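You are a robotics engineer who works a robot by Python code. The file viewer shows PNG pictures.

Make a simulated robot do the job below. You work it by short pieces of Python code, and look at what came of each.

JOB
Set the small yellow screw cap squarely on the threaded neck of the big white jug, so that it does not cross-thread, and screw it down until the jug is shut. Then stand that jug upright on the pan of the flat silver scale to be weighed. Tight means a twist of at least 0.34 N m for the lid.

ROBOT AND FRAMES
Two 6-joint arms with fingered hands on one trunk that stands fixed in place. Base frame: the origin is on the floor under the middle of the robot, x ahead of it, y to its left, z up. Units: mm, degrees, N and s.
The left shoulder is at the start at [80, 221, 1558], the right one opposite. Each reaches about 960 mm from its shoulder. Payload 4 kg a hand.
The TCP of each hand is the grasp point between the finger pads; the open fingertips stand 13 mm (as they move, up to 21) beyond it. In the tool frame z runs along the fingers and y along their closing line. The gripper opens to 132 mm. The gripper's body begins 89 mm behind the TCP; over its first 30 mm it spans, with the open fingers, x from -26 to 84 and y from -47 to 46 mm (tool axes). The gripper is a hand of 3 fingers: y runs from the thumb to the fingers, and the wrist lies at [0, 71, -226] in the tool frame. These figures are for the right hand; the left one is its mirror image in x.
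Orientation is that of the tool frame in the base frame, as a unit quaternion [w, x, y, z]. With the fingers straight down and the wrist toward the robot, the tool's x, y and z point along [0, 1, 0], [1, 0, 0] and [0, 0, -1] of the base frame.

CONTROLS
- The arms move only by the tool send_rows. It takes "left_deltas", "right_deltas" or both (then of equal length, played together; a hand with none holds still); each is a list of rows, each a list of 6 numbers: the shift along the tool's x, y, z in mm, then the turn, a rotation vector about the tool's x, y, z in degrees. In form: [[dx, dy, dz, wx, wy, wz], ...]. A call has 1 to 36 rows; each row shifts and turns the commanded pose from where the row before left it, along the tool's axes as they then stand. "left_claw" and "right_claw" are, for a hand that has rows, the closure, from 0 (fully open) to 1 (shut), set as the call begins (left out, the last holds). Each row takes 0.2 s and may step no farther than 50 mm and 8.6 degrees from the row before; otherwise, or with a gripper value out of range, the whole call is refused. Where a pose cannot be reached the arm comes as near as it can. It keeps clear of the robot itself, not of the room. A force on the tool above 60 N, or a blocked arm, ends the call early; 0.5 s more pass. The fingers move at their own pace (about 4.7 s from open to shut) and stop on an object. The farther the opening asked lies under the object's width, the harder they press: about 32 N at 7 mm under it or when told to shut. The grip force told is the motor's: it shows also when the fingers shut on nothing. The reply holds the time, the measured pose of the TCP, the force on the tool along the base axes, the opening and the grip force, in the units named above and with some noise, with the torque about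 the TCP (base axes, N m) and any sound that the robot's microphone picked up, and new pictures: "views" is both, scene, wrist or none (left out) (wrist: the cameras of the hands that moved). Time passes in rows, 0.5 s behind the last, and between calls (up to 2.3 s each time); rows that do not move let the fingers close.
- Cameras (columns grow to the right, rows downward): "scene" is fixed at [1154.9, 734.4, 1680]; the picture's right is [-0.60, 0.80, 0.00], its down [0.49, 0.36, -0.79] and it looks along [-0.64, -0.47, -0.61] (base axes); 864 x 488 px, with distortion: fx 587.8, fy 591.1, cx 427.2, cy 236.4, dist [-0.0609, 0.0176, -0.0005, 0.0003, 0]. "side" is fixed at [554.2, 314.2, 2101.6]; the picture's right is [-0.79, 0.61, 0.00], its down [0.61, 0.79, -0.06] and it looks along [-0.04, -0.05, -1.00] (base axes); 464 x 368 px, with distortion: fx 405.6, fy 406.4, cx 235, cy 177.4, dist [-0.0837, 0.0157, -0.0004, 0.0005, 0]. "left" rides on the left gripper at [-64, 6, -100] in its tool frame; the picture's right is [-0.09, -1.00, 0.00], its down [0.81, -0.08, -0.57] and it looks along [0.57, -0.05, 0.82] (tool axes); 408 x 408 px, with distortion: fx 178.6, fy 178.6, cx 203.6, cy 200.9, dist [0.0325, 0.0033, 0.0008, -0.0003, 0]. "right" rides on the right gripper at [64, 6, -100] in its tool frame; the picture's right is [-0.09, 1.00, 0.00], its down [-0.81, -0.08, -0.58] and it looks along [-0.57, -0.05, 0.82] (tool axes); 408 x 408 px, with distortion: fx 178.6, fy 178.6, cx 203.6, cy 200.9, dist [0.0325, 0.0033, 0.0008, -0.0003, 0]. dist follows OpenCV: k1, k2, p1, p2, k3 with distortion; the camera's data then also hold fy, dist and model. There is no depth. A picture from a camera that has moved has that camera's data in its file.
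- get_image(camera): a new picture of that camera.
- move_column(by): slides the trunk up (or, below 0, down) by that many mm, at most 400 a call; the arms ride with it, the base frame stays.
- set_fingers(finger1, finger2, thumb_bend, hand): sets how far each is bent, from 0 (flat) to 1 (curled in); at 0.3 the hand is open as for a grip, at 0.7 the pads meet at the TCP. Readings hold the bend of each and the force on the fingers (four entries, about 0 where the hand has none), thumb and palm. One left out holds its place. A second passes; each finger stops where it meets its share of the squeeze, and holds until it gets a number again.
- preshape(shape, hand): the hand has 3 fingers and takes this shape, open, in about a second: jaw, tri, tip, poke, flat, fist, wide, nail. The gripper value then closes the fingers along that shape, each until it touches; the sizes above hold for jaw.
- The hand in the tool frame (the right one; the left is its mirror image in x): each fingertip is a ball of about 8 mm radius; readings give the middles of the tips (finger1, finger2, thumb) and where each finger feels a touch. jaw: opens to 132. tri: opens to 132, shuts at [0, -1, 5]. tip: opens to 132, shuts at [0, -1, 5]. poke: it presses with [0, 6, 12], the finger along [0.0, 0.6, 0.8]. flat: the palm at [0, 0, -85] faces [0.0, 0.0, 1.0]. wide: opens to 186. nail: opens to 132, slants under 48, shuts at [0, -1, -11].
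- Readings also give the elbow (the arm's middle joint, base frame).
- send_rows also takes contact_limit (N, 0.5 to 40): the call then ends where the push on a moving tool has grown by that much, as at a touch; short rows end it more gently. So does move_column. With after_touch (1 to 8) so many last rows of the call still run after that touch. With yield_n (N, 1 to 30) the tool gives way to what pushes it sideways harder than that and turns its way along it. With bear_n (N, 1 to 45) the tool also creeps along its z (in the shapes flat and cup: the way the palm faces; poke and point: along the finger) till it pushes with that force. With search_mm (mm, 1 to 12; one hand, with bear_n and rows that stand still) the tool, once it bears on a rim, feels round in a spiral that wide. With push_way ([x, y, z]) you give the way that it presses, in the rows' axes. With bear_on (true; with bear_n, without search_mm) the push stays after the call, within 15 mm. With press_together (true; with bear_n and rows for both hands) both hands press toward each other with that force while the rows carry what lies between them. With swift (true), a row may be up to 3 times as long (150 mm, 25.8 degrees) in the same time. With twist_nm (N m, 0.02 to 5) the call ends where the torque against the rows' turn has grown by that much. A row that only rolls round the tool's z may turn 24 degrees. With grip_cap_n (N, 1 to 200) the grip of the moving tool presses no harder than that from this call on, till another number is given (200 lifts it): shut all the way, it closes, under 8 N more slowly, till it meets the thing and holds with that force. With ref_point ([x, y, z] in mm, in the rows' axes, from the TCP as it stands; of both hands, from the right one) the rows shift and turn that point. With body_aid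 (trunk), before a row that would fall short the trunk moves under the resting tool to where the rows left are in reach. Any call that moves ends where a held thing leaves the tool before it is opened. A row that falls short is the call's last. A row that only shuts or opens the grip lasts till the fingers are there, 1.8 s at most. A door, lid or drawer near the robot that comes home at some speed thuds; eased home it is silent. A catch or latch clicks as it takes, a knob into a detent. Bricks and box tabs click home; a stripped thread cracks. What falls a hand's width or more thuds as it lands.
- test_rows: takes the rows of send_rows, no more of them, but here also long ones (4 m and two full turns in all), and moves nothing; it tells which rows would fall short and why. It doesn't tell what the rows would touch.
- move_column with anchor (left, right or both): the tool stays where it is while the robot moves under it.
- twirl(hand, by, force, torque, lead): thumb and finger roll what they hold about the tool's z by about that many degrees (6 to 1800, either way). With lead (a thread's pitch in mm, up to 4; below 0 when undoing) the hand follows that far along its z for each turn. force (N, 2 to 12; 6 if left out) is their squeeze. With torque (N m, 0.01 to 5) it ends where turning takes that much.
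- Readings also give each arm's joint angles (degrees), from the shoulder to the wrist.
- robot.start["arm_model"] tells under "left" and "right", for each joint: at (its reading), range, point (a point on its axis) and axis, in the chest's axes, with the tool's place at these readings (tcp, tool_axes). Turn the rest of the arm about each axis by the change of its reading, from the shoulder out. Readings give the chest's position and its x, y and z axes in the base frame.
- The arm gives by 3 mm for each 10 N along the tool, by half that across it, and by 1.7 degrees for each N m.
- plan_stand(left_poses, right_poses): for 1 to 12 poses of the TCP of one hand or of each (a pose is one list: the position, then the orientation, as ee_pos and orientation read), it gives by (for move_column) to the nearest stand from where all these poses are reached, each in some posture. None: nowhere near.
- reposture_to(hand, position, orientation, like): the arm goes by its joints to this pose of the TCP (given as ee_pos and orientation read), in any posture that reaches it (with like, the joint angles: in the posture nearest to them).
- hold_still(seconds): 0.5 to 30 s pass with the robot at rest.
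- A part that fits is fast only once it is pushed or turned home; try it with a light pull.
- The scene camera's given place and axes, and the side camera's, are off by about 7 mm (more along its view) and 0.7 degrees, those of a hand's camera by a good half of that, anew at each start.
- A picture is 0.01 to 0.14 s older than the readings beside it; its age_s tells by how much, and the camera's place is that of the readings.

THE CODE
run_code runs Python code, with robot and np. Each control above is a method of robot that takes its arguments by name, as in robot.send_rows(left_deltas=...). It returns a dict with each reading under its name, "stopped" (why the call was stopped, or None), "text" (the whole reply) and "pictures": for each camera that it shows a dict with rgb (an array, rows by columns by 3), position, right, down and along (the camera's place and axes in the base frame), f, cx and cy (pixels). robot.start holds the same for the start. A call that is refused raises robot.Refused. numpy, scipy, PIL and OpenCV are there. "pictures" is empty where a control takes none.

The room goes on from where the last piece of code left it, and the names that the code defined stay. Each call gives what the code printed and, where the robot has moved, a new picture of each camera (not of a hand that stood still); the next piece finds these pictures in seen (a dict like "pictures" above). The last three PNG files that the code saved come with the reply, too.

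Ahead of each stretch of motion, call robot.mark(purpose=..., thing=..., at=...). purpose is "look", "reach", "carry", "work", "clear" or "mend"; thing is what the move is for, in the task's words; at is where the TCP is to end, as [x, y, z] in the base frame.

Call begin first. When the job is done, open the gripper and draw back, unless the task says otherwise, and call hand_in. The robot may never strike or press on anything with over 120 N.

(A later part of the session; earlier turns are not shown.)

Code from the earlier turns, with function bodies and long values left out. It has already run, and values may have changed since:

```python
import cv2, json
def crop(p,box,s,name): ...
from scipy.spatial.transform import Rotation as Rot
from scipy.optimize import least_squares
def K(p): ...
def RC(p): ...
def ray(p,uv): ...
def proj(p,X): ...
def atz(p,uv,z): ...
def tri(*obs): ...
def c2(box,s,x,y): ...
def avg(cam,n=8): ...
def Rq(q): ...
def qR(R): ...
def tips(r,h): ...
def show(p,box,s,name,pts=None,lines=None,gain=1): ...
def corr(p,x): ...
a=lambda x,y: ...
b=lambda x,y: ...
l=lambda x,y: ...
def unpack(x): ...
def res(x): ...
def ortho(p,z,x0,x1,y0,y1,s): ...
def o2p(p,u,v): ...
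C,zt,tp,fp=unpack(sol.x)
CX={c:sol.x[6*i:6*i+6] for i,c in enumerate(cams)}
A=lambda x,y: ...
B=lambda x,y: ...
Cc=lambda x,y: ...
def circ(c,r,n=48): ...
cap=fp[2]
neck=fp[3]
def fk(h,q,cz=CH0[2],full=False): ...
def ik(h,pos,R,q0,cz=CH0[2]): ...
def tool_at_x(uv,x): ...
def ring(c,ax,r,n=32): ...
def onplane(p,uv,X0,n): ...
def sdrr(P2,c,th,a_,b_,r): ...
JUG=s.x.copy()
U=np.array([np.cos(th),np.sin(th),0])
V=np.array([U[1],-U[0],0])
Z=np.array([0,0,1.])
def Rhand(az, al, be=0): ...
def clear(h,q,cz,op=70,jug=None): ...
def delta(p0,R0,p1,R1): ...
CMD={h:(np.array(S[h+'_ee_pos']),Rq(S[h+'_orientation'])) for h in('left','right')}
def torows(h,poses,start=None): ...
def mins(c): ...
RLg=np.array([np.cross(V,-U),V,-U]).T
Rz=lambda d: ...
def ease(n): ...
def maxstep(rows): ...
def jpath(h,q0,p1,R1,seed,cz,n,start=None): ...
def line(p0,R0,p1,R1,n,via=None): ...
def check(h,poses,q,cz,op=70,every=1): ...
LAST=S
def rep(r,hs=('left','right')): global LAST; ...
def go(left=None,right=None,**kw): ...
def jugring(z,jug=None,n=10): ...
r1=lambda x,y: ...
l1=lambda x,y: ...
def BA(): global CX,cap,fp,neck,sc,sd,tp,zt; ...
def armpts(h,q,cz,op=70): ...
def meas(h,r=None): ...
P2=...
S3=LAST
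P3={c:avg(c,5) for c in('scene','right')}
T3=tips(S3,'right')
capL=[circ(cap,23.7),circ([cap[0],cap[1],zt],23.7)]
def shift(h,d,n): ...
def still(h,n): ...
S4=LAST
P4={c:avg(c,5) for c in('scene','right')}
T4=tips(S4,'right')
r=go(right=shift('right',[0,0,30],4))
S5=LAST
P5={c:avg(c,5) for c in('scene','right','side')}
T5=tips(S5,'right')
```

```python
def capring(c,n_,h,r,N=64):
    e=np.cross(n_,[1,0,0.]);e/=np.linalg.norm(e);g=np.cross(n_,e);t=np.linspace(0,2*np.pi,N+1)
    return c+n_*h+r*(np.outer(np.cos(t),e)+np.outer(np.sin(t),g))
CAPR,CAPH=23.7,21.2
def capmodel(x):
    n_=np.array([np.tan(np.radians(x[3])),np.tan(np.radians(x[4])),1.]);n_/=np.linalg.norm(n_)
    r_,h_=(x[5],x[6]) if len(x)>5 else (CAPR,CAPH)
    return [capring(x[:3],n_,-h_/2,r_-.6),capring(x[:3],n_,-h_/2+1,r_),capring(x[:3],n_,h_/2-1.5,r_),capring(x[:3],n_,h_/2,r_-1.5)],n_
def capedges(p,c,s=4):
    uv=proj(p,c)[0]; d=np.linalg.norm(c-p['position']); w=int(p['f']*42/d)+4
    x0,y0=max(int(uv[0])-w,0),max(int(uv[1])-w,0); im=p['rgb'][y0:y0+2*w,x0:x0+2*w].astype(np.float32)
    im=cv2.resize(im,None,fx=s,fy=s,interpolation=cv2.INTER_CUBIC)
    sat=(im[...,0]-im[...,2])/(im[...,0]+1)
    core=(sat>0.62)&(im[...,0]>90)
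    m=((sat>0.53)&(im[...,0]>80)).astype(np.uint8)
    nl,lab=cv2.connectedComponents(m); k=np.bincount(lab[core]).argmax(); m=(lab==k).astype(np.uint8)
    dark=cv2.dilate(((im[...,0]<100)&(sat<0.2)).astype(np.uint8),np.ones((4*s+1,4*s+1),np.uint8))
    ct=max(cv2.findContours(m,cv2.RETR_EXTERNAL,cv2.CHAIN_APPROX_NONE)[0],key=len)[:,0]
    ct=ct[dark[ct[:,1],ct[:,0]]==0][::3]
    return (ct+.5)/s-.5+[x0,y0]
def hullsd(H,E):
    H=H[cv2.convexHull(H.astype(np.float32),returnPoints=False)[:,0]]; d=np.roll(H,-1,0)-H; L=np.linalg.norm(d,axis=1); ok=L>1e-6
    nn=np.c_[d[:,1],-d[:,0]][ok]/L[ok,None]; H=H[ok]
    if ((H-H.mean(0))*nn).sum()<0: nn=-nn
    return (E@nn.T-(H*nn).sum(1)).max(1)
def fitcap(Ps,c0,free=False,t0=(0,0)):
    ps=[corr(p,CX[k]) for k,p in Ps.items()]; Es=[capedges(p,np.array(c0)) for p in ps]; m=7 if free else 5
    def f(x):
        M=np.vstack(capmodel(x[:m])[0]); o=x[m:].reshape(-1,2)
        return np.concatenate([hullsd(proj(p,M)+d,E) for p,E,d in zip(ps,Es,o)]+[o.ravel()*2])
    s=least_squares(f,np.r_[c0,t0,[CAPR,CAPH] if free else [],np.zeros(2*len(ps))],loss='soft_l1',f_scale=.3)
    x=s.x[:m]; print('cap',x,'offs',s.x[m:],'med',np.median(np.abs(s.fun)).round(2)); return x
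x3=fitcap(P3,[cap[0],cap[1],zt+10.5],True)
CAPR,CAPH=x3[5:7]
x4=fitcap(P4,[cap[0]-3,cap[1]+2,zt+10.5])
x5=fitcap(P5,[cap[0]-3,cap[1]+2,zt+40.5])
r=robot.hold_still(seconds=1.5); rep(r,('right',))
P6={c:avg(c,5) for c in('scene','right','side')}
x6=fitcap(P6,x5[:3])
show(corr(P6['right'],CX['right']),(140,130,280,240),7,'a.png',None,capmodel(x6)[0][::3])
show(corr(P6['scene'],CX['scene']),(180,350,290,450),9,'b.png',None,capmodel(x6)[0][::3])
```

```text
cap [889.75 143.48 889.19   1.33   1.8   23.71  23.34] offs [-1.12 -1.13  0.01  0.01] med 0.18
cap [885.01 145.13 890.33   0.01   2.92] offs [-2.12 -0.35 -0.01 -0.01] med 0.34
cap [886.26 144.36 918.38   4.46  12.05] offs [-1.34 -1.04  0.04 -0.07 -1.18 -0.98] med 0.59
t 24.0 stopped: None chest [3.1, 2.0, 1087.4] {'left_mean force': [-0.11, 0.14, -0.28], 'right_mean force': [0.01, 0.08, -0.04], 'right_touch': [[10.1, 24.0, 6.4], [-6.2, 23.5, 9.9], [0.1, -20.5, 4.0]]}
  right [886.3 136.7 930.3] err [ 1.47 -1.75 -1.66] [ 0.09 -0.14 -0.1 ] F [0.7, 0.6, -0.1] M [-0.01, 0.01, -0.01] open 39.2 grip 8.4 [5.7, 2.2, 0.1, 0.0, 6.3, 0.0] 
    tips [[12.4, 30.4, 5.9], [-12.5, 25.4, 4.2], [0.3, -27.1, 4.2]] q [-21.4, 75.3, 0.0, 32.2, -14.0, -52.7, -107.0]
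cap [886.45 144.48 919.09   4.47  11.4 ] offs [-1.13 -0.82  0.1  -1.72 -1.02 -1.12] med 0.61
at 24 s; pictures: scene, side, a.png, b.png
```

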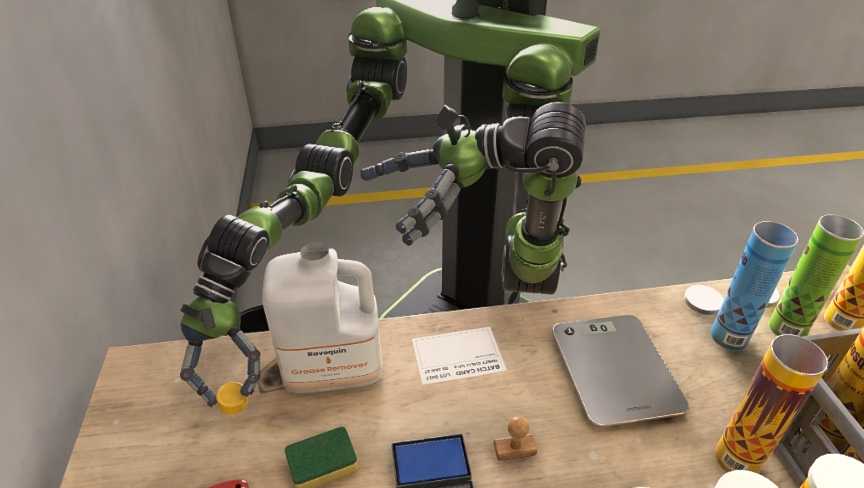

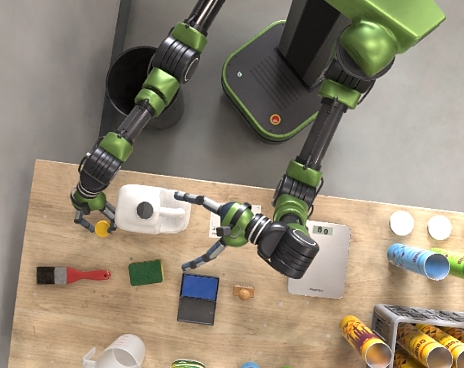

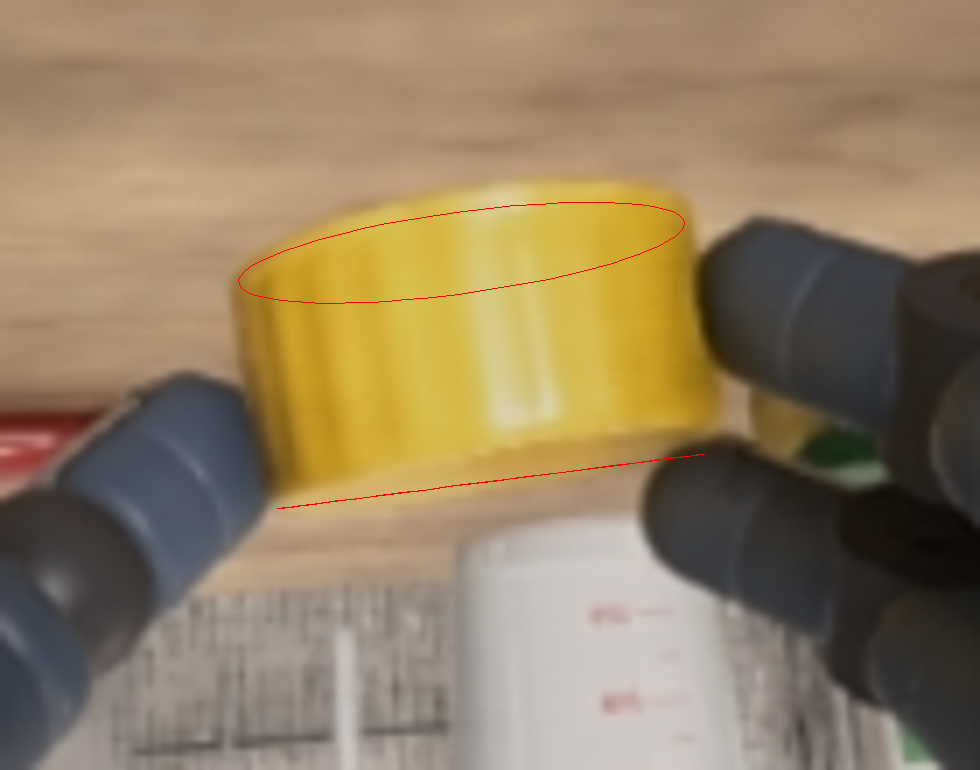

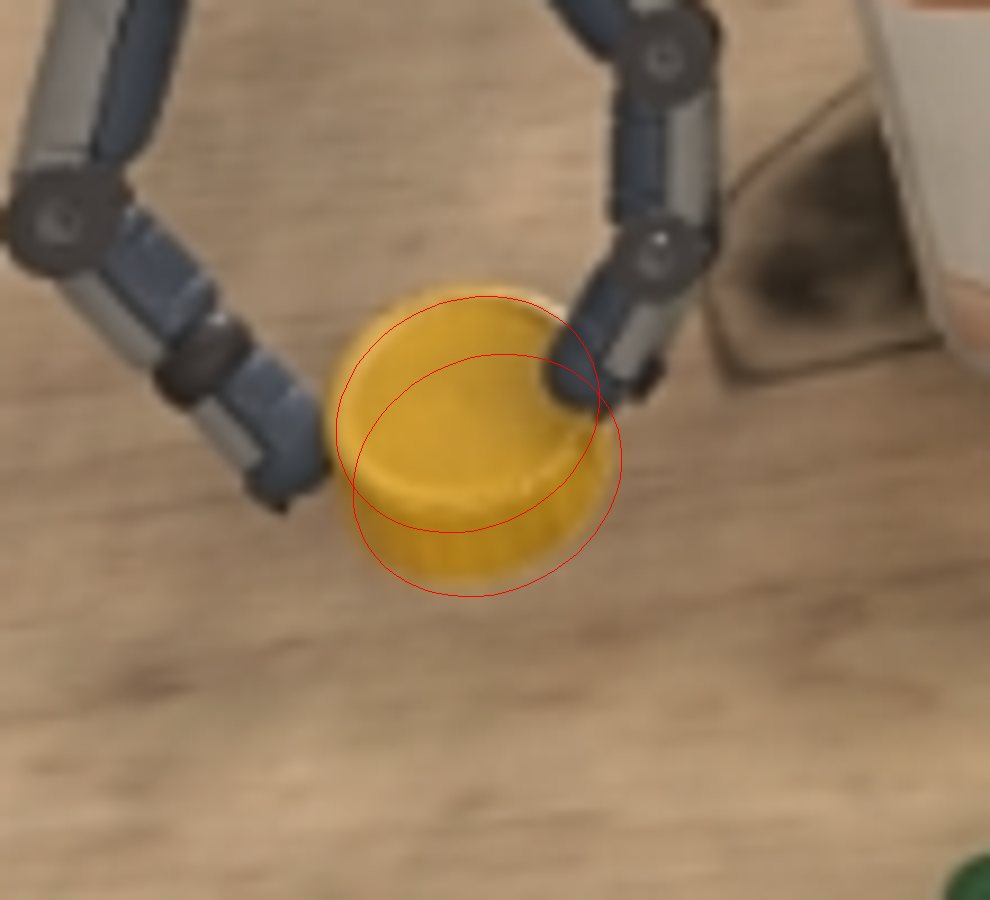

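```python
r=robot.move_column(by=270,anchor='left'); CMD['right']=(CMD['right'][0]+[0,0,270],CMD['right'][1]); rep(r)
S7=LAST; P7={c:avg(c,6) for c in('scene','right','side','left')}
x7=fitcap({k:P7[k] for k in('scene','right','left')},x6[:3]+[0,0,270],True,x6[3:5])
show(corr(P7['right'],CX['right']),(140,130,280,240),7,'a.png',None,capmodel(x7)[0][::3])
def showat(k,p,c,w,s,name,pts=None,lines=None,gain=1):
    q=corr(p,CX[k]); u,v=proj(q,c)[0].round().astype(int); return show(q,(u-w,v-w,u+w,v+w),s,name,pts,lines,gain)
showat('scene',P7['scene'],x7[:3],45,10,'b.png',None,capmodel(x7)[0][::3])
showat('left',P7['left'],x7[:3],35,12,'c.png',None,capmodel(x7)[0][::3])
```

```text
t 28.4 stopped: None chest [5.1, 1.1, 1357.3] {'right_touch': [[10.4, 23.6, 6.6], [-5.2, 23.7, 8.5], [-0.2, -21.4, 3.8]]}
  left [ 663.1  295.2 1233.7] err [-0.2  0.3 -1.1] [ 0.18 -0.09 -0.23] F [-0.4, -0.2, -0.5] M [-0.02, 0.01, 0.0] open 132.0 grip 0.0 [0.1, 0.1, 0.0, 0.1, 0.1, 0.0] 
    tips [[-11.8, 74.3, 5.4], [11.9, 75.0, 4.2], [-0.3, -74.8, 4.4]] q [29.1, 34.7, 0.0, 106.3, 88.0, -108.2, 62.0]
  right [ 887.   138.8 1200.5] err [ 2.17  0.35 -1.46] [ 0.09 -0.14 -0.1 ] F [0.0, 0.5, 0.4] M [0.02, 0.03, 0.0] open 39.8 grip 7.8 [6.2, 2.0, 0.1, 0.1, 6.9, 0.0] 
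    tips [[11.5, 28.6, 5.5], [-12.5, 25.4, 4.2], [0.3, -27.1, 4.2]] q [-21.5, 75.2, 0.0, 32.2, -14.0, -52.7, -106.9]
cap [ 886.08  143.11 1187.98    9.63   19.7    23.43   17.13] offs [-1.11 -0.05  0.2  -0.87  1.52 -0.86] med 0.82
at 28 s; pictures: scene, right, side, a.png, b.png, c.png
```

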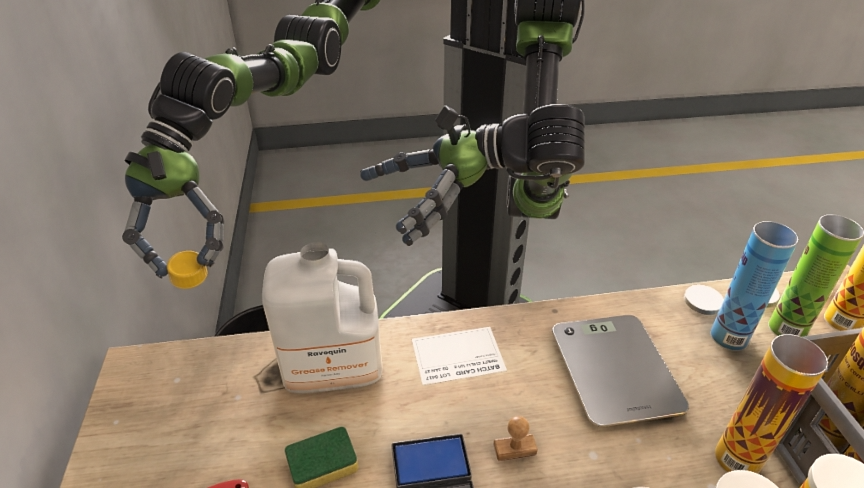

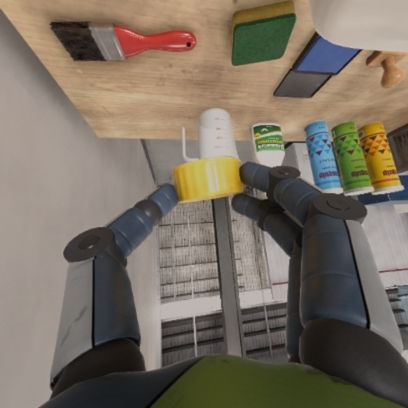

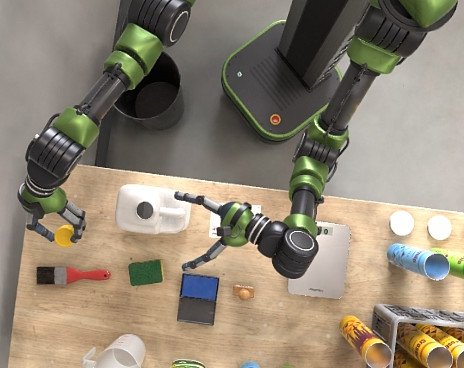

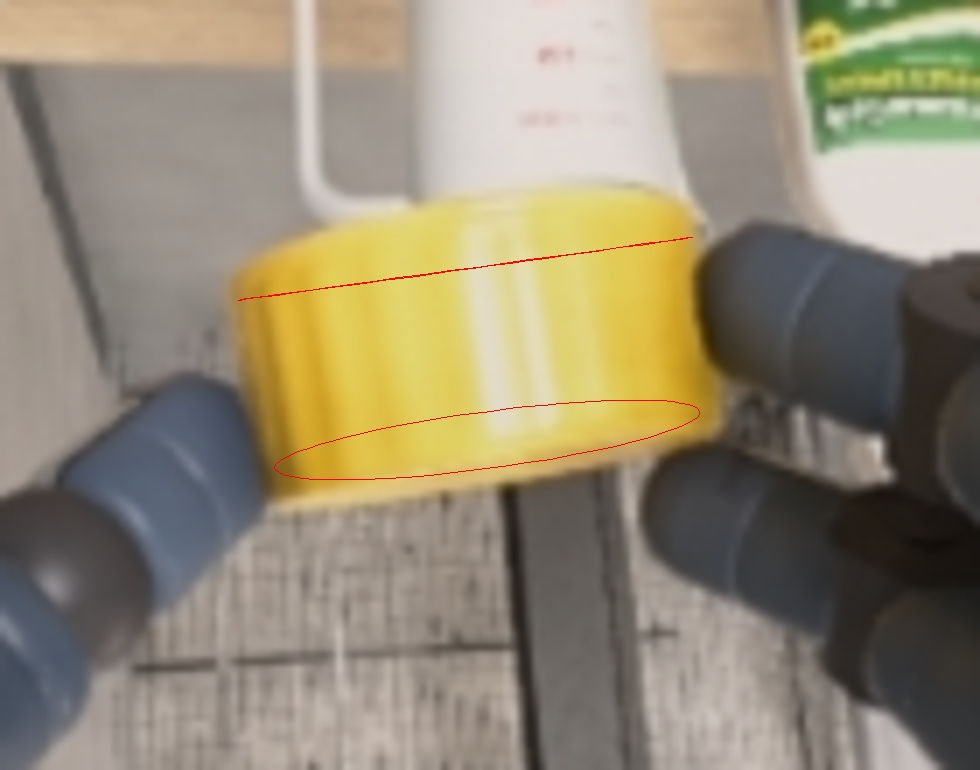

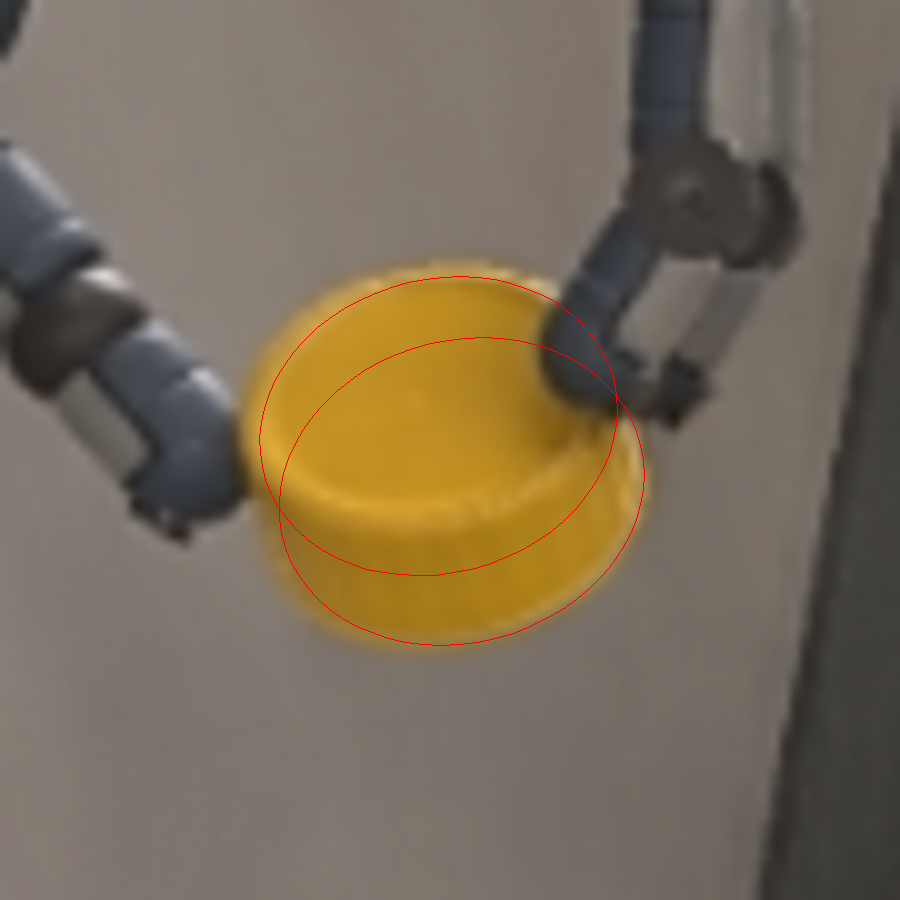

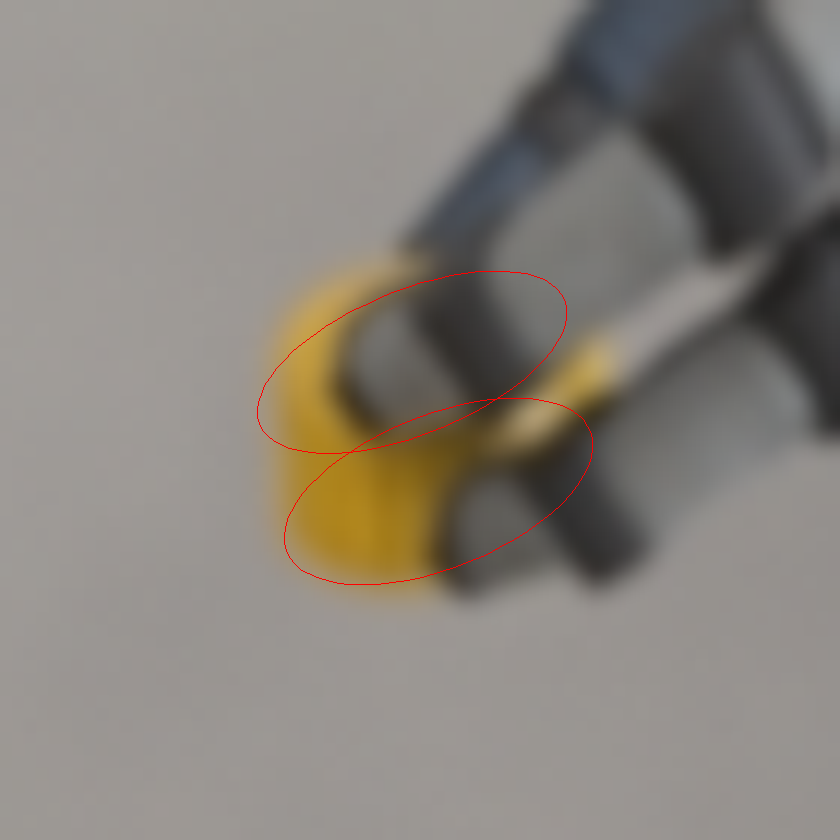

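```python
from scipy.ndimage import map_coordinates, gaussian_filter1d
def hullpts(p,x,d=0,step=1.0):
    H=proj(p,np.vstack(capmodel(x)[0]))+d; H=H[cv2.convexHull(H.astype(np.float32),returnPoints=False)[:,0]]; H=np.vstack([H,H[:1]])
    s=np.r_[0,np.cumsum(np.linalg.norm(np.diff(H,axis=0),axis=1))]; t=np.arange(0,s[-1],step)
    Q=np.c_[np.interp(t,s,H[:,0]),np.interp(t,s,H[:,1])]; Tn=np.roll(Q,-1,0)-np.roll(Q,1,0); Nn=np.c_[Tn[:,1],-Tn[:,0]]; Nn/=np.linalg.norm(Nn,axis=1)[:,None]
    if ((Q-Q.mean(0))*Nn).sum()<0: Nn=-Nn
    return Q,Nn
def findedges(p,x,d,w):
    Q,Nn=hullpts(p,x,d); im=p['rgb'].astype(float); ts=np.arange(-w,w+.01,.1); E=[]
    for q,n_ in zip(Q,Nn):
        L=q+np.outer(ts,n_); c=np.array([map_coordinates(im[...,k],[L[:,1],L[:,0]],order=1) for k in range(3)])
        y=(c[0]+c[1])/2-c[2]; g=-gaussian_filter1d(y,7,order=1,mode='nearest'); i=g.argmax()
        if y[0]-y[-1]<35 or y[0]<65 or i<5 or i>len(ts)-6: continue
        if ((c[2]>=c[0]-3)&(c[0]<85)).any() or c[0].min()<62: continue
        E.append(L[i])
    return np.array(E).reshape(-1,2)
def fitcap(Ps,x0,free=False,sig=.5):
    ps=[corr(p,CX[k]) for k,p in Ps.items()]; m=7 if free else 5
    x=np.r_[x0[:5],[CAPR,CAPH] if free else [],np.zeros(2*len(ps))]
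    for w in(5,3,2.5):
        Es=[findedges(p,x[:m],d,w) for p,d in zip(ps,x[m:].reshape(-1,2))]
        def f(x):
            M=np.vstack(capmodel(x[:m])[0]); o=x[m:].reshape(-1,2)
            return np.concatenate([hullsd(proj(p,M)+d,E) for p,E,d in zip(ps,Es,o) if len(E)]+[np.repeat(o.ravel()*sig/4,16)])
        s=least_squares(f,x,loss='soft_l1',f_scale=.2); x=s.x
    print('cap',x[:m],'offs',x[m:],'n',[len(E) for E in Es],'med',np.median(np.abs(s.fun)).round(2)); return x[:m]
CAPR,CAPH=23.8,21.5
x3=fitcap(P3,np.r_[cap[0],cap[1],zt+10.5,0,0],True)
x2=fitcap({k:P2[k] for k in('scene','right')},np.r_[cap[0],cap[1],zt+10.5,0,0],True)
x7=fitcap({k:P7[k] for k in('scene','right')},np.r_[885,142,1189,2,8],True)
x7=fitcap({k:P7[k] for k in('scene','right')},np.r_[885,142,1189,2,8])
_=fitcap({k:P7[k] for k in('right',)},np.r_[885,142,1189,2,8])
_=fitcap({k:P6[k] for k in('scene','right')},np.r_[885,142,919,2,8])
show(corr(P7['right'],CX['right']),(140,130,280,240),7,'a.png',None,capmodel(x7)[0][::3])
showat('scene',P7['scene'],x7[:3],45,10,'b.png',None,capmodel(x7)[0][::3]);
```

```text
cap [888.42 141.17 890.6    0.43   1.88  22.92  22.88] offs [-0.55  0.42  0.2   0.55] n [100, 201] med 0.1
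cap [888.42 139.42 891.7    0.35   1.69  22.97  23.16] offs [ 0.32  1.4  -0.3   0.66] n [100, 223] med 0.1
cap [ 886.82  144.   1189.      1.37    9.74   23.58   22.29] offs [-0.66 -0.44  0.23  0.04] n [99, 154] med 0.1
cap [ 887.09  144.27 1188.48    0.75    8.89] offs [-0.71 -0.93  0.34  0.57] n [99, 155] med 0.12
cap [ 887.    144.61 1188.7     0.64    8.61] offs [-0.04  0.21] n [154] med 0.12
cap [885.89 143.92 918.71  -1.28   7.13] offs [-1.17 -0.97  0.28  0.15] n [83, 150] med 0.11
at 28 s; pictures: a.png, b.png
```

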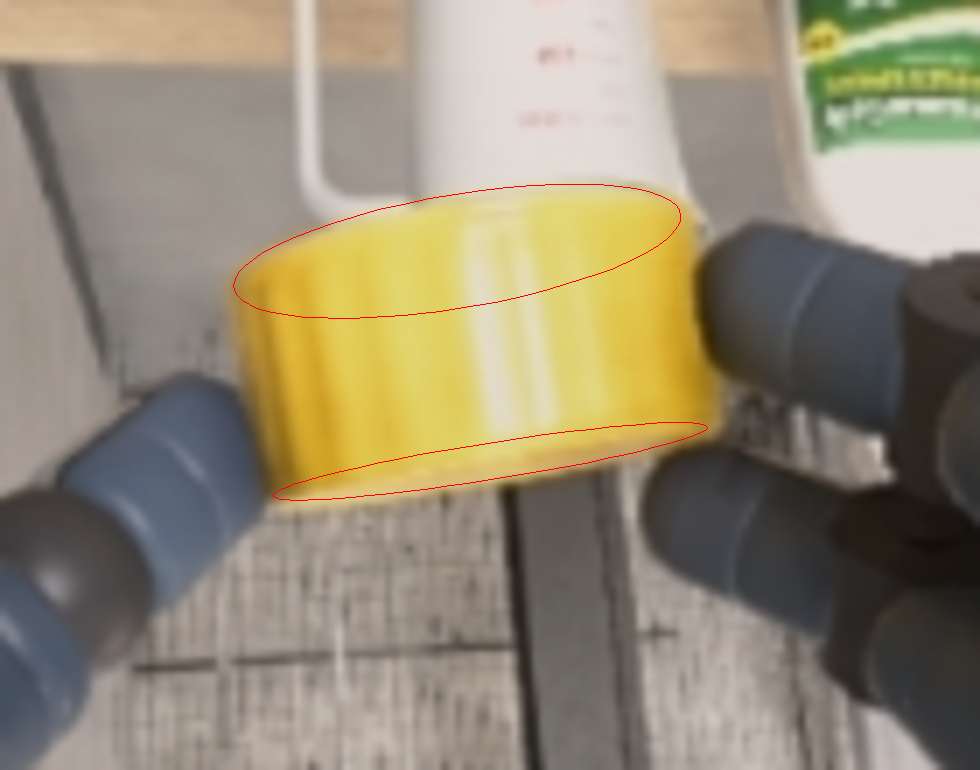

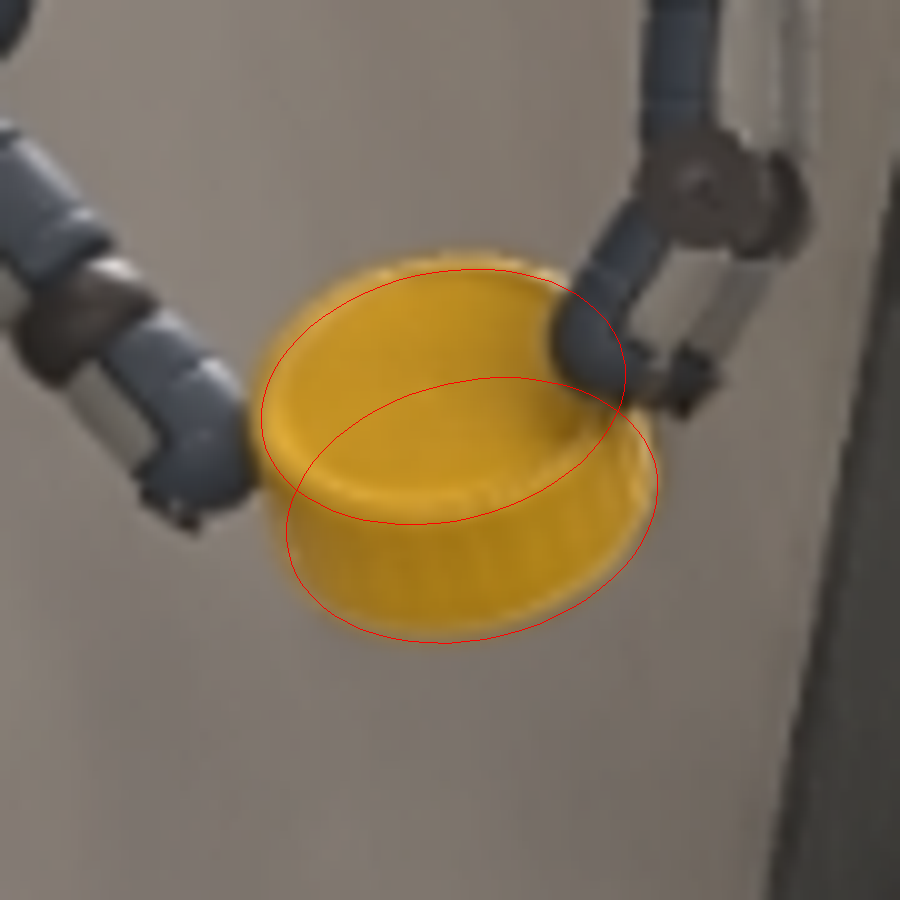

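```python
J0=np.array([neck[0],neck[1],0])+[0.1,0.2,0]
def segd(X,a_,b_):
    d=b_-a_; t=np.clip((X-a_)@d/(d@d),0,1); return np.linalg.norm(X-a_-np.outer(t,d),axis=1)
def jugsd(X):
    d2=sdrr(X[:,:2],J0[:2],*JUG[2:]); u=(X-J0)@U
    def box(*ds):
        D=np.array(ds); return np.linalg.norm(np.maximum(D,0),axis=0)+np.minimum(D.max(0),0)
    return np.min([box(d2,X[:,2]-1020),box(d2,u-25,X[:,2]-1118),segd(X,J0+70*U+1010*Z,J0+70*U+1098*Z)-12,segd(X,J0+20*U+1101*Z,J0+68*U+1101*Z)-12,
      box(np.linalg.norm((X-J0)[:,:2],axis=1)-24,X[:,2]-1150)],axis=0)
def check2(PL,PR,opl=132,opr=45,every=2):
    cz=LAST['chest position'][2]; ql,qr=LAST['left_joint angles'],LAST['right_joint angles']
    for i,(a_,b_) in enumerate(zip(PL,PR)):
        ql,el=ik('left',*a_,ql,cz); qr,er=ik('right',*b_,qr,cz)
        if i%every and i!=len(PL)-1: continue
        XL=np.vstack(list(armpts('left',ql,cz,opl).values())); XR=np.vstack(list(armpts('right',qr,cz,opr).values()))
        dd=(np.linalg.norm(XL[:,None,:3]-XR[None,:,:3],axis=2)-XL[:,None,3]-XR[None,:,3]).min()
        print(i,ql.round(),round(el,1),qr.round(),round(er,1),'jug L/R',(jugsd(XL[:,:3])-XL[:,3]).min().round(),(jugsd(XR[:,:3])-XR[:,3]).min().round(),'arms',dd.round(),'table',mins(clear('left',ql,cz))[2:])
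def level(n_):
    ax=np.cross(n_,Z); s=np.linalg.norm(ax); return Rot.from_rotvec(ax/max(s,1e-9)*np.arcsin(s)).as_matrix()
pm,Rm=meas('right'); nC=capmodel(np.r_[x7[:3],0.7,8.0])[1]
cT=Rm.T@(x7[:3]+[-.5,-.7,.5]-pm); nT=Rm.T@nC; print(cT,nT)
RRs=Rz(46)@level(nC)@CMD['right'][1]
CMD['right']=(pm,CMD['right'][1])
pRa=np.array([neck[0],neck[1],neck[2]+11+24])-RRs@cT
pLg=J0+15*U+1063*Z
n=16
PR=line(*CMD['right'],pRa,RRs,n); PL=line(*CMD['left'],pLg+30*U,RLg,n,via=J0+110*U+1075*Z)
check2(PL,PR)
t=robot.test_rows(left_deltas=torows('left',PL),right_deltas=torows('right',PR))['text']; print(t, maxstep(torows('left',PL)),maxstep(torows('right',PR)))
```

```text
[ 5.3   2.74 10.96] [-0.78  0.07 -0.62]
0 [  29.   34.    0.  105.   88. -108.   60.] 0.0 [ -21.   76.    0.   30.  -12.  -51. -109.] 0.0 jug L/R 93.0 77.0 arms 182.0 table ('elbow', 156)
2 [  29.   30.    0.  104.   89. -107.   53.] 0.0 [ -21.   72.    0.   38.   -6.  -54. -115.] 0.0 jug L/R 78.0 67.0 arms 174.0 table ('elbow', 151)
4 [  29.   26.    0.  101.   89. -107.   46.] 0.0 [ -21.   69.    0.   44.    2.  -57. -122.] 0.0 jug L/R 62.0 59.0 arms 167.0 table ('fore', 147)
6 [  29.   24.    0.   97.   90. -107.   37.] 0.0 [ -20.   66.    0.   49.    9.  -60. -129.] 0.0 jug L/R 48.0 52.0 arms 162.0 table ('fore', 130)
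8 [  28.   23.    0.   92.   91. -107.   29.] 0.0 [ -20.   64.    0.   52.   17.  -62. -136.] 0.0 jug L/R 43.0 31.0 arms 150.0 table ('fore', 117)
10 [  27.   23.    0.   86.   92. -107.   22.] 0.0 [ -20.   63.    0.   54.   24.  -65. -142.] 0.0 jug L/R 34.0 19.0 arms 133.0 table ('fore', 107)
12 [  25.   24.    0.   81.   93. -107.   17.] 0.0 [ -20.   62.    0.   55.   29.  -67. -146.] 0.0 jug L/R 24.0 15.0 arms 119.0 table ('fore', 101)
14 [  24.   25.    0.   76.   93. -108.   13.] 0.0 [ -20.   62.    0.   55.   34.  -68. -150.] 0.0 jug L/R 16.0 14.0 arms 109.0 table ('fore', 98)
15 [  24.   26.    0.   75.   93. -108.   11.] 0.0 [ -20.   61.    0.   55.   35.  -69. -151.] 0.0 jug L/R 13.0 13.0 arms 105.0 table ('fore', 98)
every row is in reach
left fingertips at the last pose, as now bent (base frame): [[743.0, 281.0, 1074.0], [743.0, 281.0, 1050.0], [638.0, 175.0, 1061.0]]
right fingertips at the last pose, as now bent (base frame): [[696.0, 182.0, 1170.0], [698.0, 197.0, 1189.0], [750.0, 203.0, 1176.0]] (np.float64(17.6), np.float64(1.9)) (np.float64(13.4), np.float64(3.6))
at 28 s; pictures: scene, side
```

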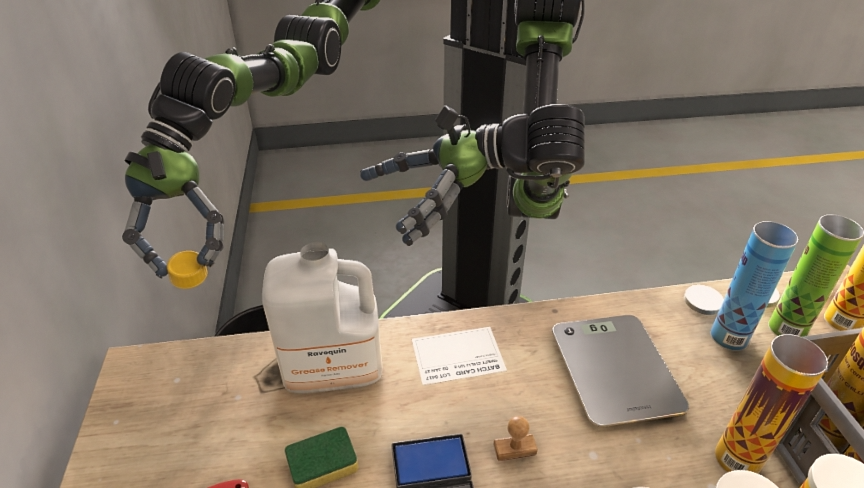

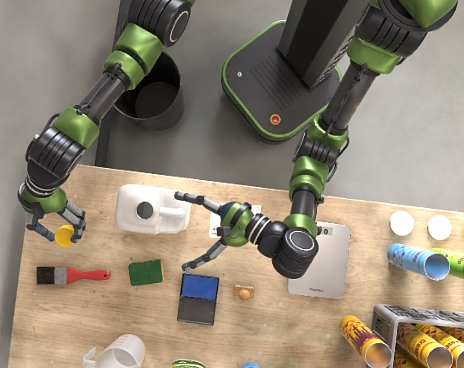

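```python
RRs=Rz(7)@RRs; pRa=np.array([neck[0],neck[1],neck[2]+11+22])-RRs@cT
PR=line(*CMD['right'],pRa,RRs,n)
t=robot.test_rows(left_deltas=torows('left',PL),right_deltas=torows('right',PR))['text']; print(t)
if t.startswith('every row'):
    robot.mark(purpose='carry',thing='small yellow screw cap',at=[float(v) for v in pRa])
    r=go(PL,PR)
    S8=LAST; P8={c:avg(c,6) for c in('scene','right','side','left')}; T8=np.vstack([tips(S8,'left'),tips(S8,'right')])
    pm,Rm=meas('right'); x8=fitcap({k:P8[k] for k in('scene','right')},np.r_[pm+Rm@cT,0,0],True); print(pm+Rm@cT)
    edges=[np.array([J0+22*U+s*58.7*V+z*Z for z in(1022,1063,1088)]) for s in(1,-1)]
    show(corr(P8['left'],CX['left']),(0,0,408,300),3,'a.png',T8,edges+[circ(neck,20)])
    show(corr(P8['right'],CX['right']),(120,70,300,230),6,'b.png',None,capmodel(x8)[0][::3]+[circ(neck,20)])
    showat('scene',P8['scene'],neck-[0,0,30],80,6,'c.png',T8,capmodel(x8)[0][::3]+[circ(neck,20)]+edges)
```

```text
every row is in reach
left fingertips at the last pose, as now bent (base frame): [[743.0, 281.0, 1074.0], [743.0, 281.0, 1050.0], [638.0, 175.0, 1061.0]]
right fingertips at the last pose, as now bent (base frame): [[698.0, 179.0, 1168.0], [698.0, 195.0, 1187.0], [749.0, 207.0, 1174.0]]
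t 32.1 stopped: None chest [5.2, 1.0, 1357.2] {'right_touch': [[10.4, 24.3, 6.9], [-6.2, 24.5, 9.2], [-0.3, -21.0, 4.0]], "left joints allow a turn about the tool's z of": [180.0, -150.0], "right joints allow a turn about the tool's z of": [50.0, -10.0]}
  left [ 686.5  230.8 1060.8] err [-1.37  0.62 -2.2 ] [-0.07  0.03 -0.1 ] F [0.8, 0.5, -0.3] M [-0.01, 0.03, -0.02] open 132.0 grip 0.0 [0.0, 0.0, 0.1, 0.0, 0.0, 0.0] 
    tips [[-11.8, 74.3, 5.4], [11.9, 75.0, 4.2], [-0.3, -74.8, 4.4]] q [23.8, 25.3, 0.0, 75.8, 93.6, -107.9, 11.5]
  right [ 722.8  193.7 1178.9] err [-2.38 -1.29 -0.51] [-0.01 -0.12  0.03] F [-0.5, -1.2, 0.5] M [-0.02, 0.01, 0.02] open 39.8 grip 8.6 [6.1, 2.0, 0.0, 0.1, 6.9, 0.1] 
    tips [[11.5, 28.6, 5.5], [-12.5, 25.4, 4.2], [0.3, -27.1, 4.2]] q [-19.4, 64.9, 0.0, 47.3, 41.1, -69.9, -159.8]
cap [ 719.    195.5  1168.79   -1.31    1.37   23.23   23.71] offs [1.27 1.36 0.05 0.43] n [69, 33] med 0.07
[ 717.6   197.24 1168.13]
at 32 s; pictures: scene, right, left, side, a.png, b.png, c.png
```

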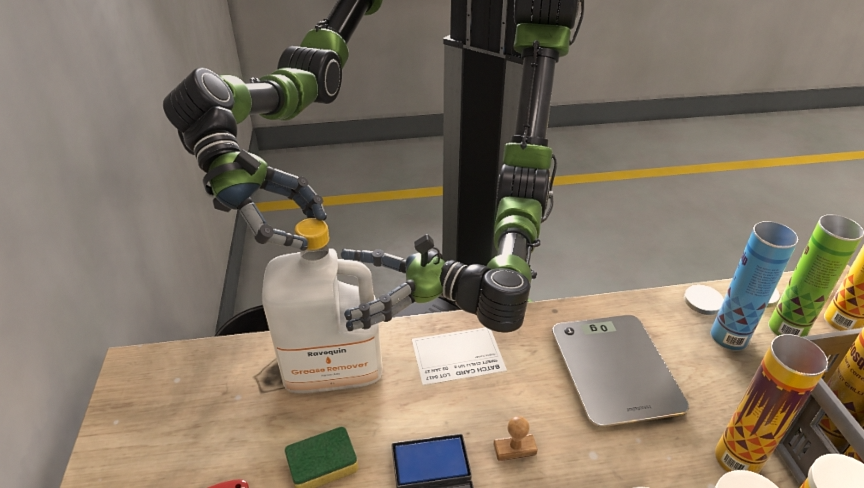

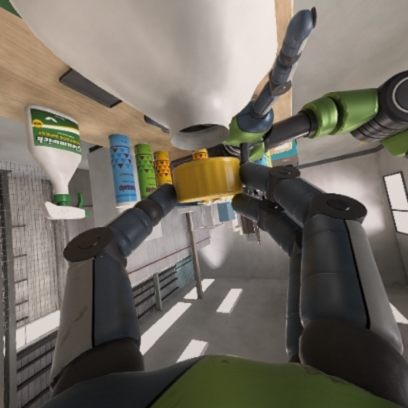

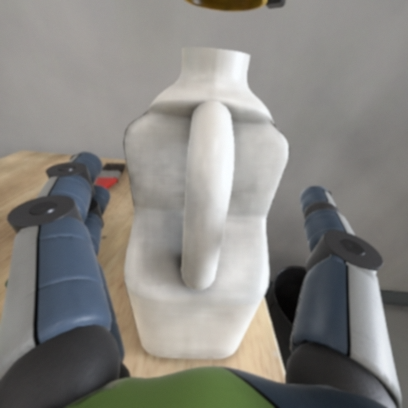

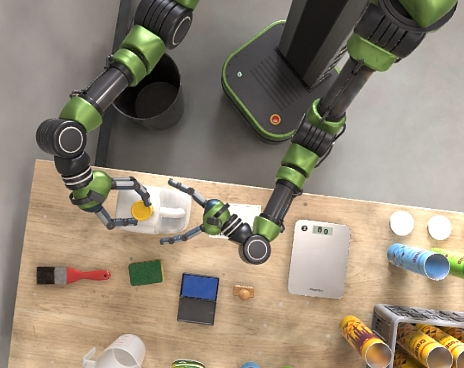

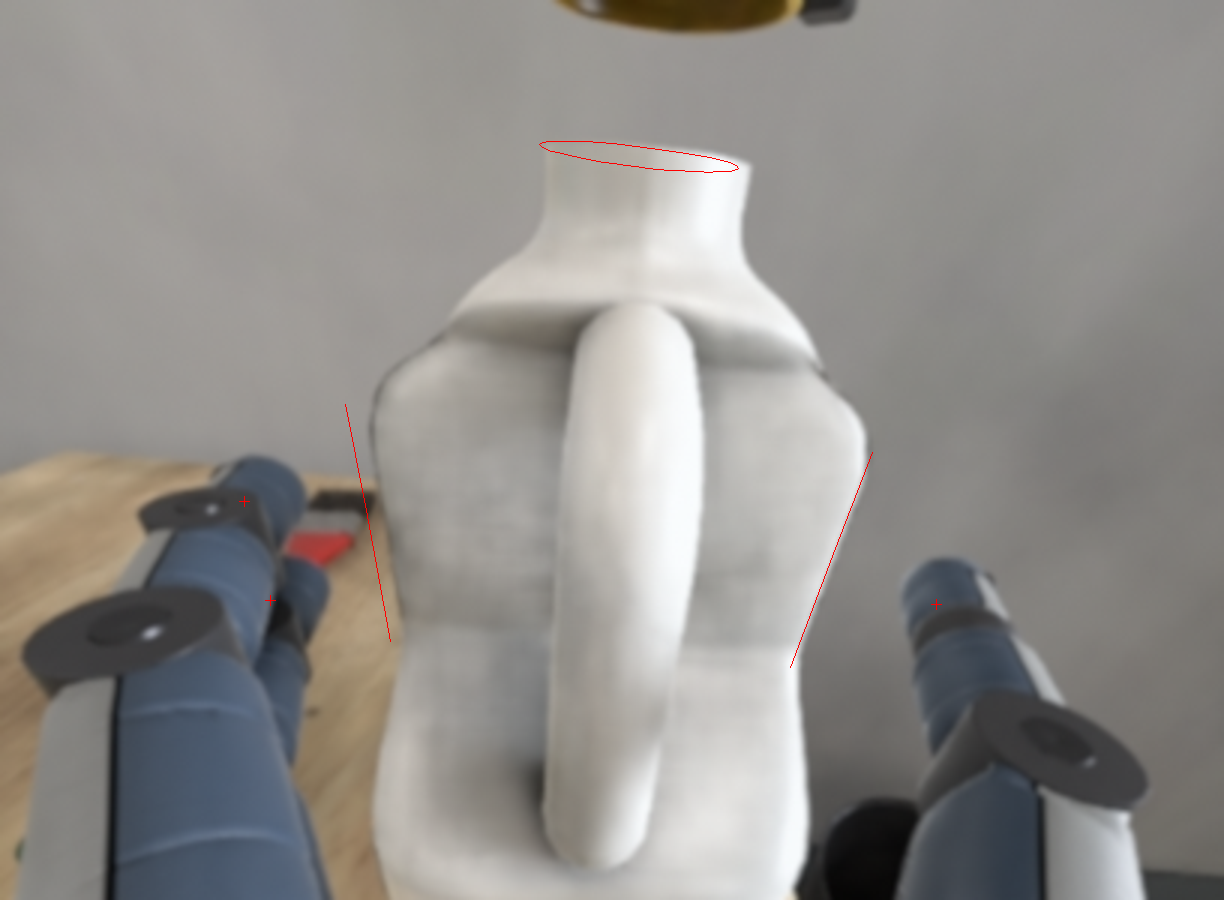

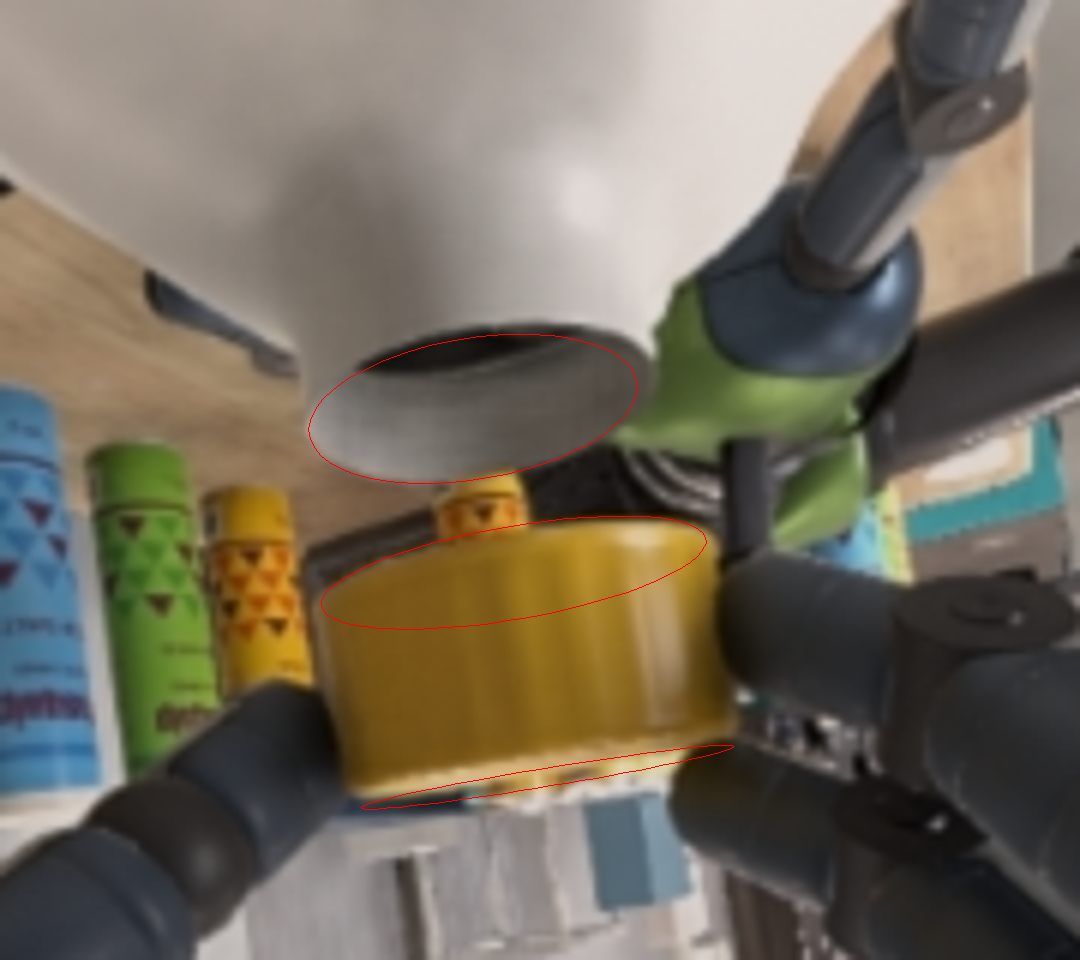

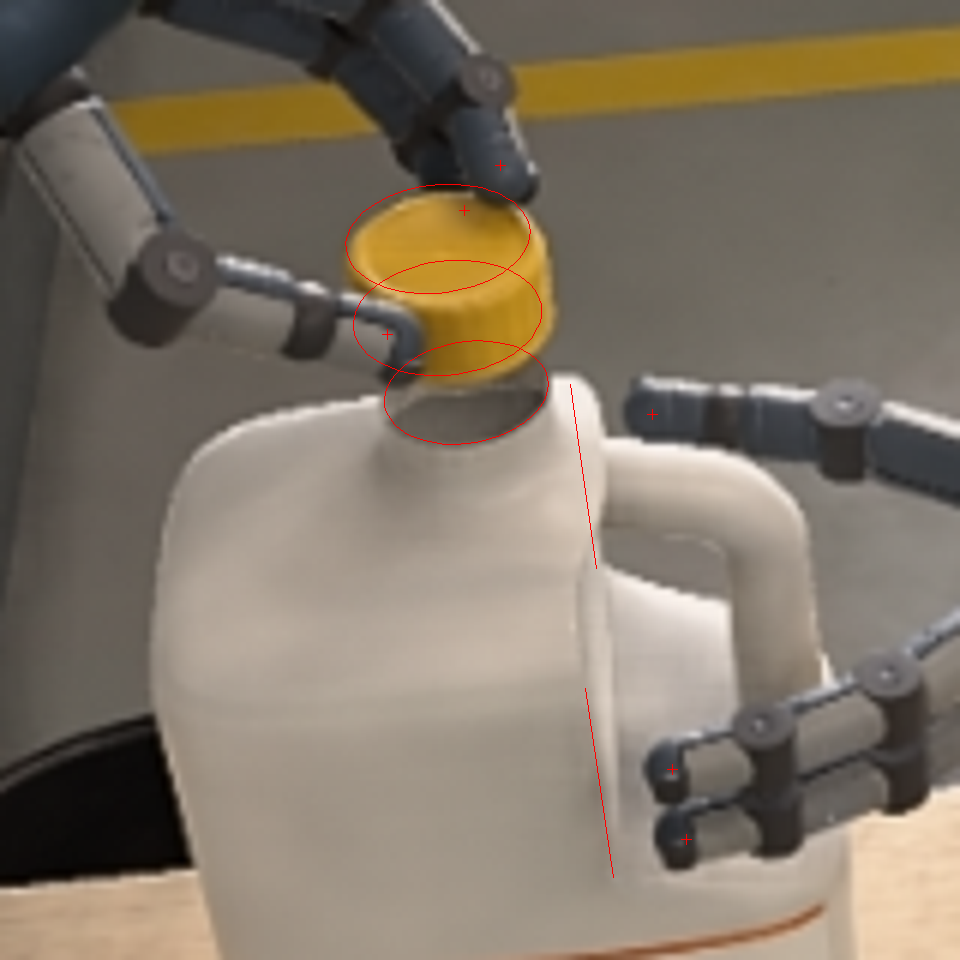

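```python
PL=shift('left',-34*U-1.0*V,6)
robot.mark(purpose='reach',thing='big white jug',at=[float(v) for v in PL[-1][0]])
r=go(left=PL,contact_limit=4)
if not r['stopped']:
    r=go(left=still('left',2),left_claw=0.4)
S9=LAST; P9={c:avg(c,6) for c in('scene','right','side','left')}; T9=np.vstack([tips(S9,'left'),tips(S9,'right')])
show(corr(P9['left'],CX['left']),(0,0,408,300),3,'a.png',T9,edges+[circ(neck,20)])
show(corr(P9['right'],CX['right']),(120,70,300,230),6,'b.png',None,[circ(neck,20)])
showat('scene',P9['scene'],neck-[0,0,30],80,6,'c.png',T9,[circ(neck,20)]+edges);
```

```text
t 34.0 stopped: None chest [5.2, 0.8, 1357.3] {'right_touch': [[10.8, 24.1, 6.8], [-6.5, 24.2, 9.6], [-0.1, -20.2, 3.5]], "left joints allow a turn about the tool's z of": [180.0, -150.0]}
  left [ 711.8  206.  1061.5] err [ 0.31  0.3  -1.5 ] [-0.07  0.03 -0.1 ] F [0.0, -0.2, 0.0] M [0.03, 0.02, 0.03] open 132.0 grip 0.2 [0.0, 0.0, 0.1, 0.1, 0.1, 0.0] 
    tips [[-11.8, 74.3, 5.4], [11.9, 75.0, 4.2], [-0.3, -74.8, 4.4]] q [20.4, 27.6, 0.0, 72.4, 92.5, -104.6, 10.0]
  right [ 722.8  193.4 1179.1] err [-2.38 -1.59 -0.31] [ 0.07 -0.18 -0.01] F [-0.3, 0.5, -0.9] M [-0.02, 0.0, 0.01] open 39.8 grip 9.0 [6.2, 1.9, 0.0, 0.0, 6.9, 0.0] 
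    tips [[11.5, 28.6, 5.5], [-12.5, 25.4, 4.2], [0.3, -27.1, 4.2]] q [-19.4, 64.9, 0.0, 47.3, 41.2, -69.9, -159.9]
t 35.3 stopped: None chest [4.5, 1.0, 1357.5] {'left_mean force': [-0.03, -0.52, 0.36], 'left_touch': [[-10.9, 58.3, 6.0], [11.6, 59.9, 4.4], [-0.3, -56.3, -3.2]], 'right_mean force': [0.12, -0.09, 0.1], 'right_touch': [[10.4, 24.3, 8.1], [-6.1, 23.4, 9.0], [0.5, -21.6, 4.1]], "left joints allow a turn about the tool's z of": [180.0, -150.0]}
  left [ 711.6  205.5 1061.4] err [ 0.11 -0.2  -1.6 ] [ 0.    0.   -0.02] F [-0.6, -1.3, -0.1] M [-0.03, -0.01, 0.1] open 110.6 grip 32.2 [16.4, 17.4, 0.1, 0.1, 35.2, 0.1] 
    tips [[-12.4, 63.9, 5.2], [12.1, 65.8, 6.3], [0.5, -61.5, 3.8]] q [20.3, 27.5, 0.0, 72.5, 92.5, -104.4, 10.0]
  right [ 722.8  193.2 1179.1] err [-2.38 -1.79 -0.31] [ 0.07 -0.18 -0.01] F [0.7, -0.7, 0.1] M [0.04, -0.03, -0.01] open 39.8 grip 8.7 [6.2, 1.9, 0.1, 0.1, 6.8, 0.0] 
    tips [[11.5, 28.6, 5.5], [-12.5, 25.4, 4.2], [0.3, -27.1, 4.2]] q [-19.4, 64.9, 0.0, 47.2, 41.2, -69.9, -159.9]
at 35 s; pictures: scene, left, side, a.png, b.png, c.png
```

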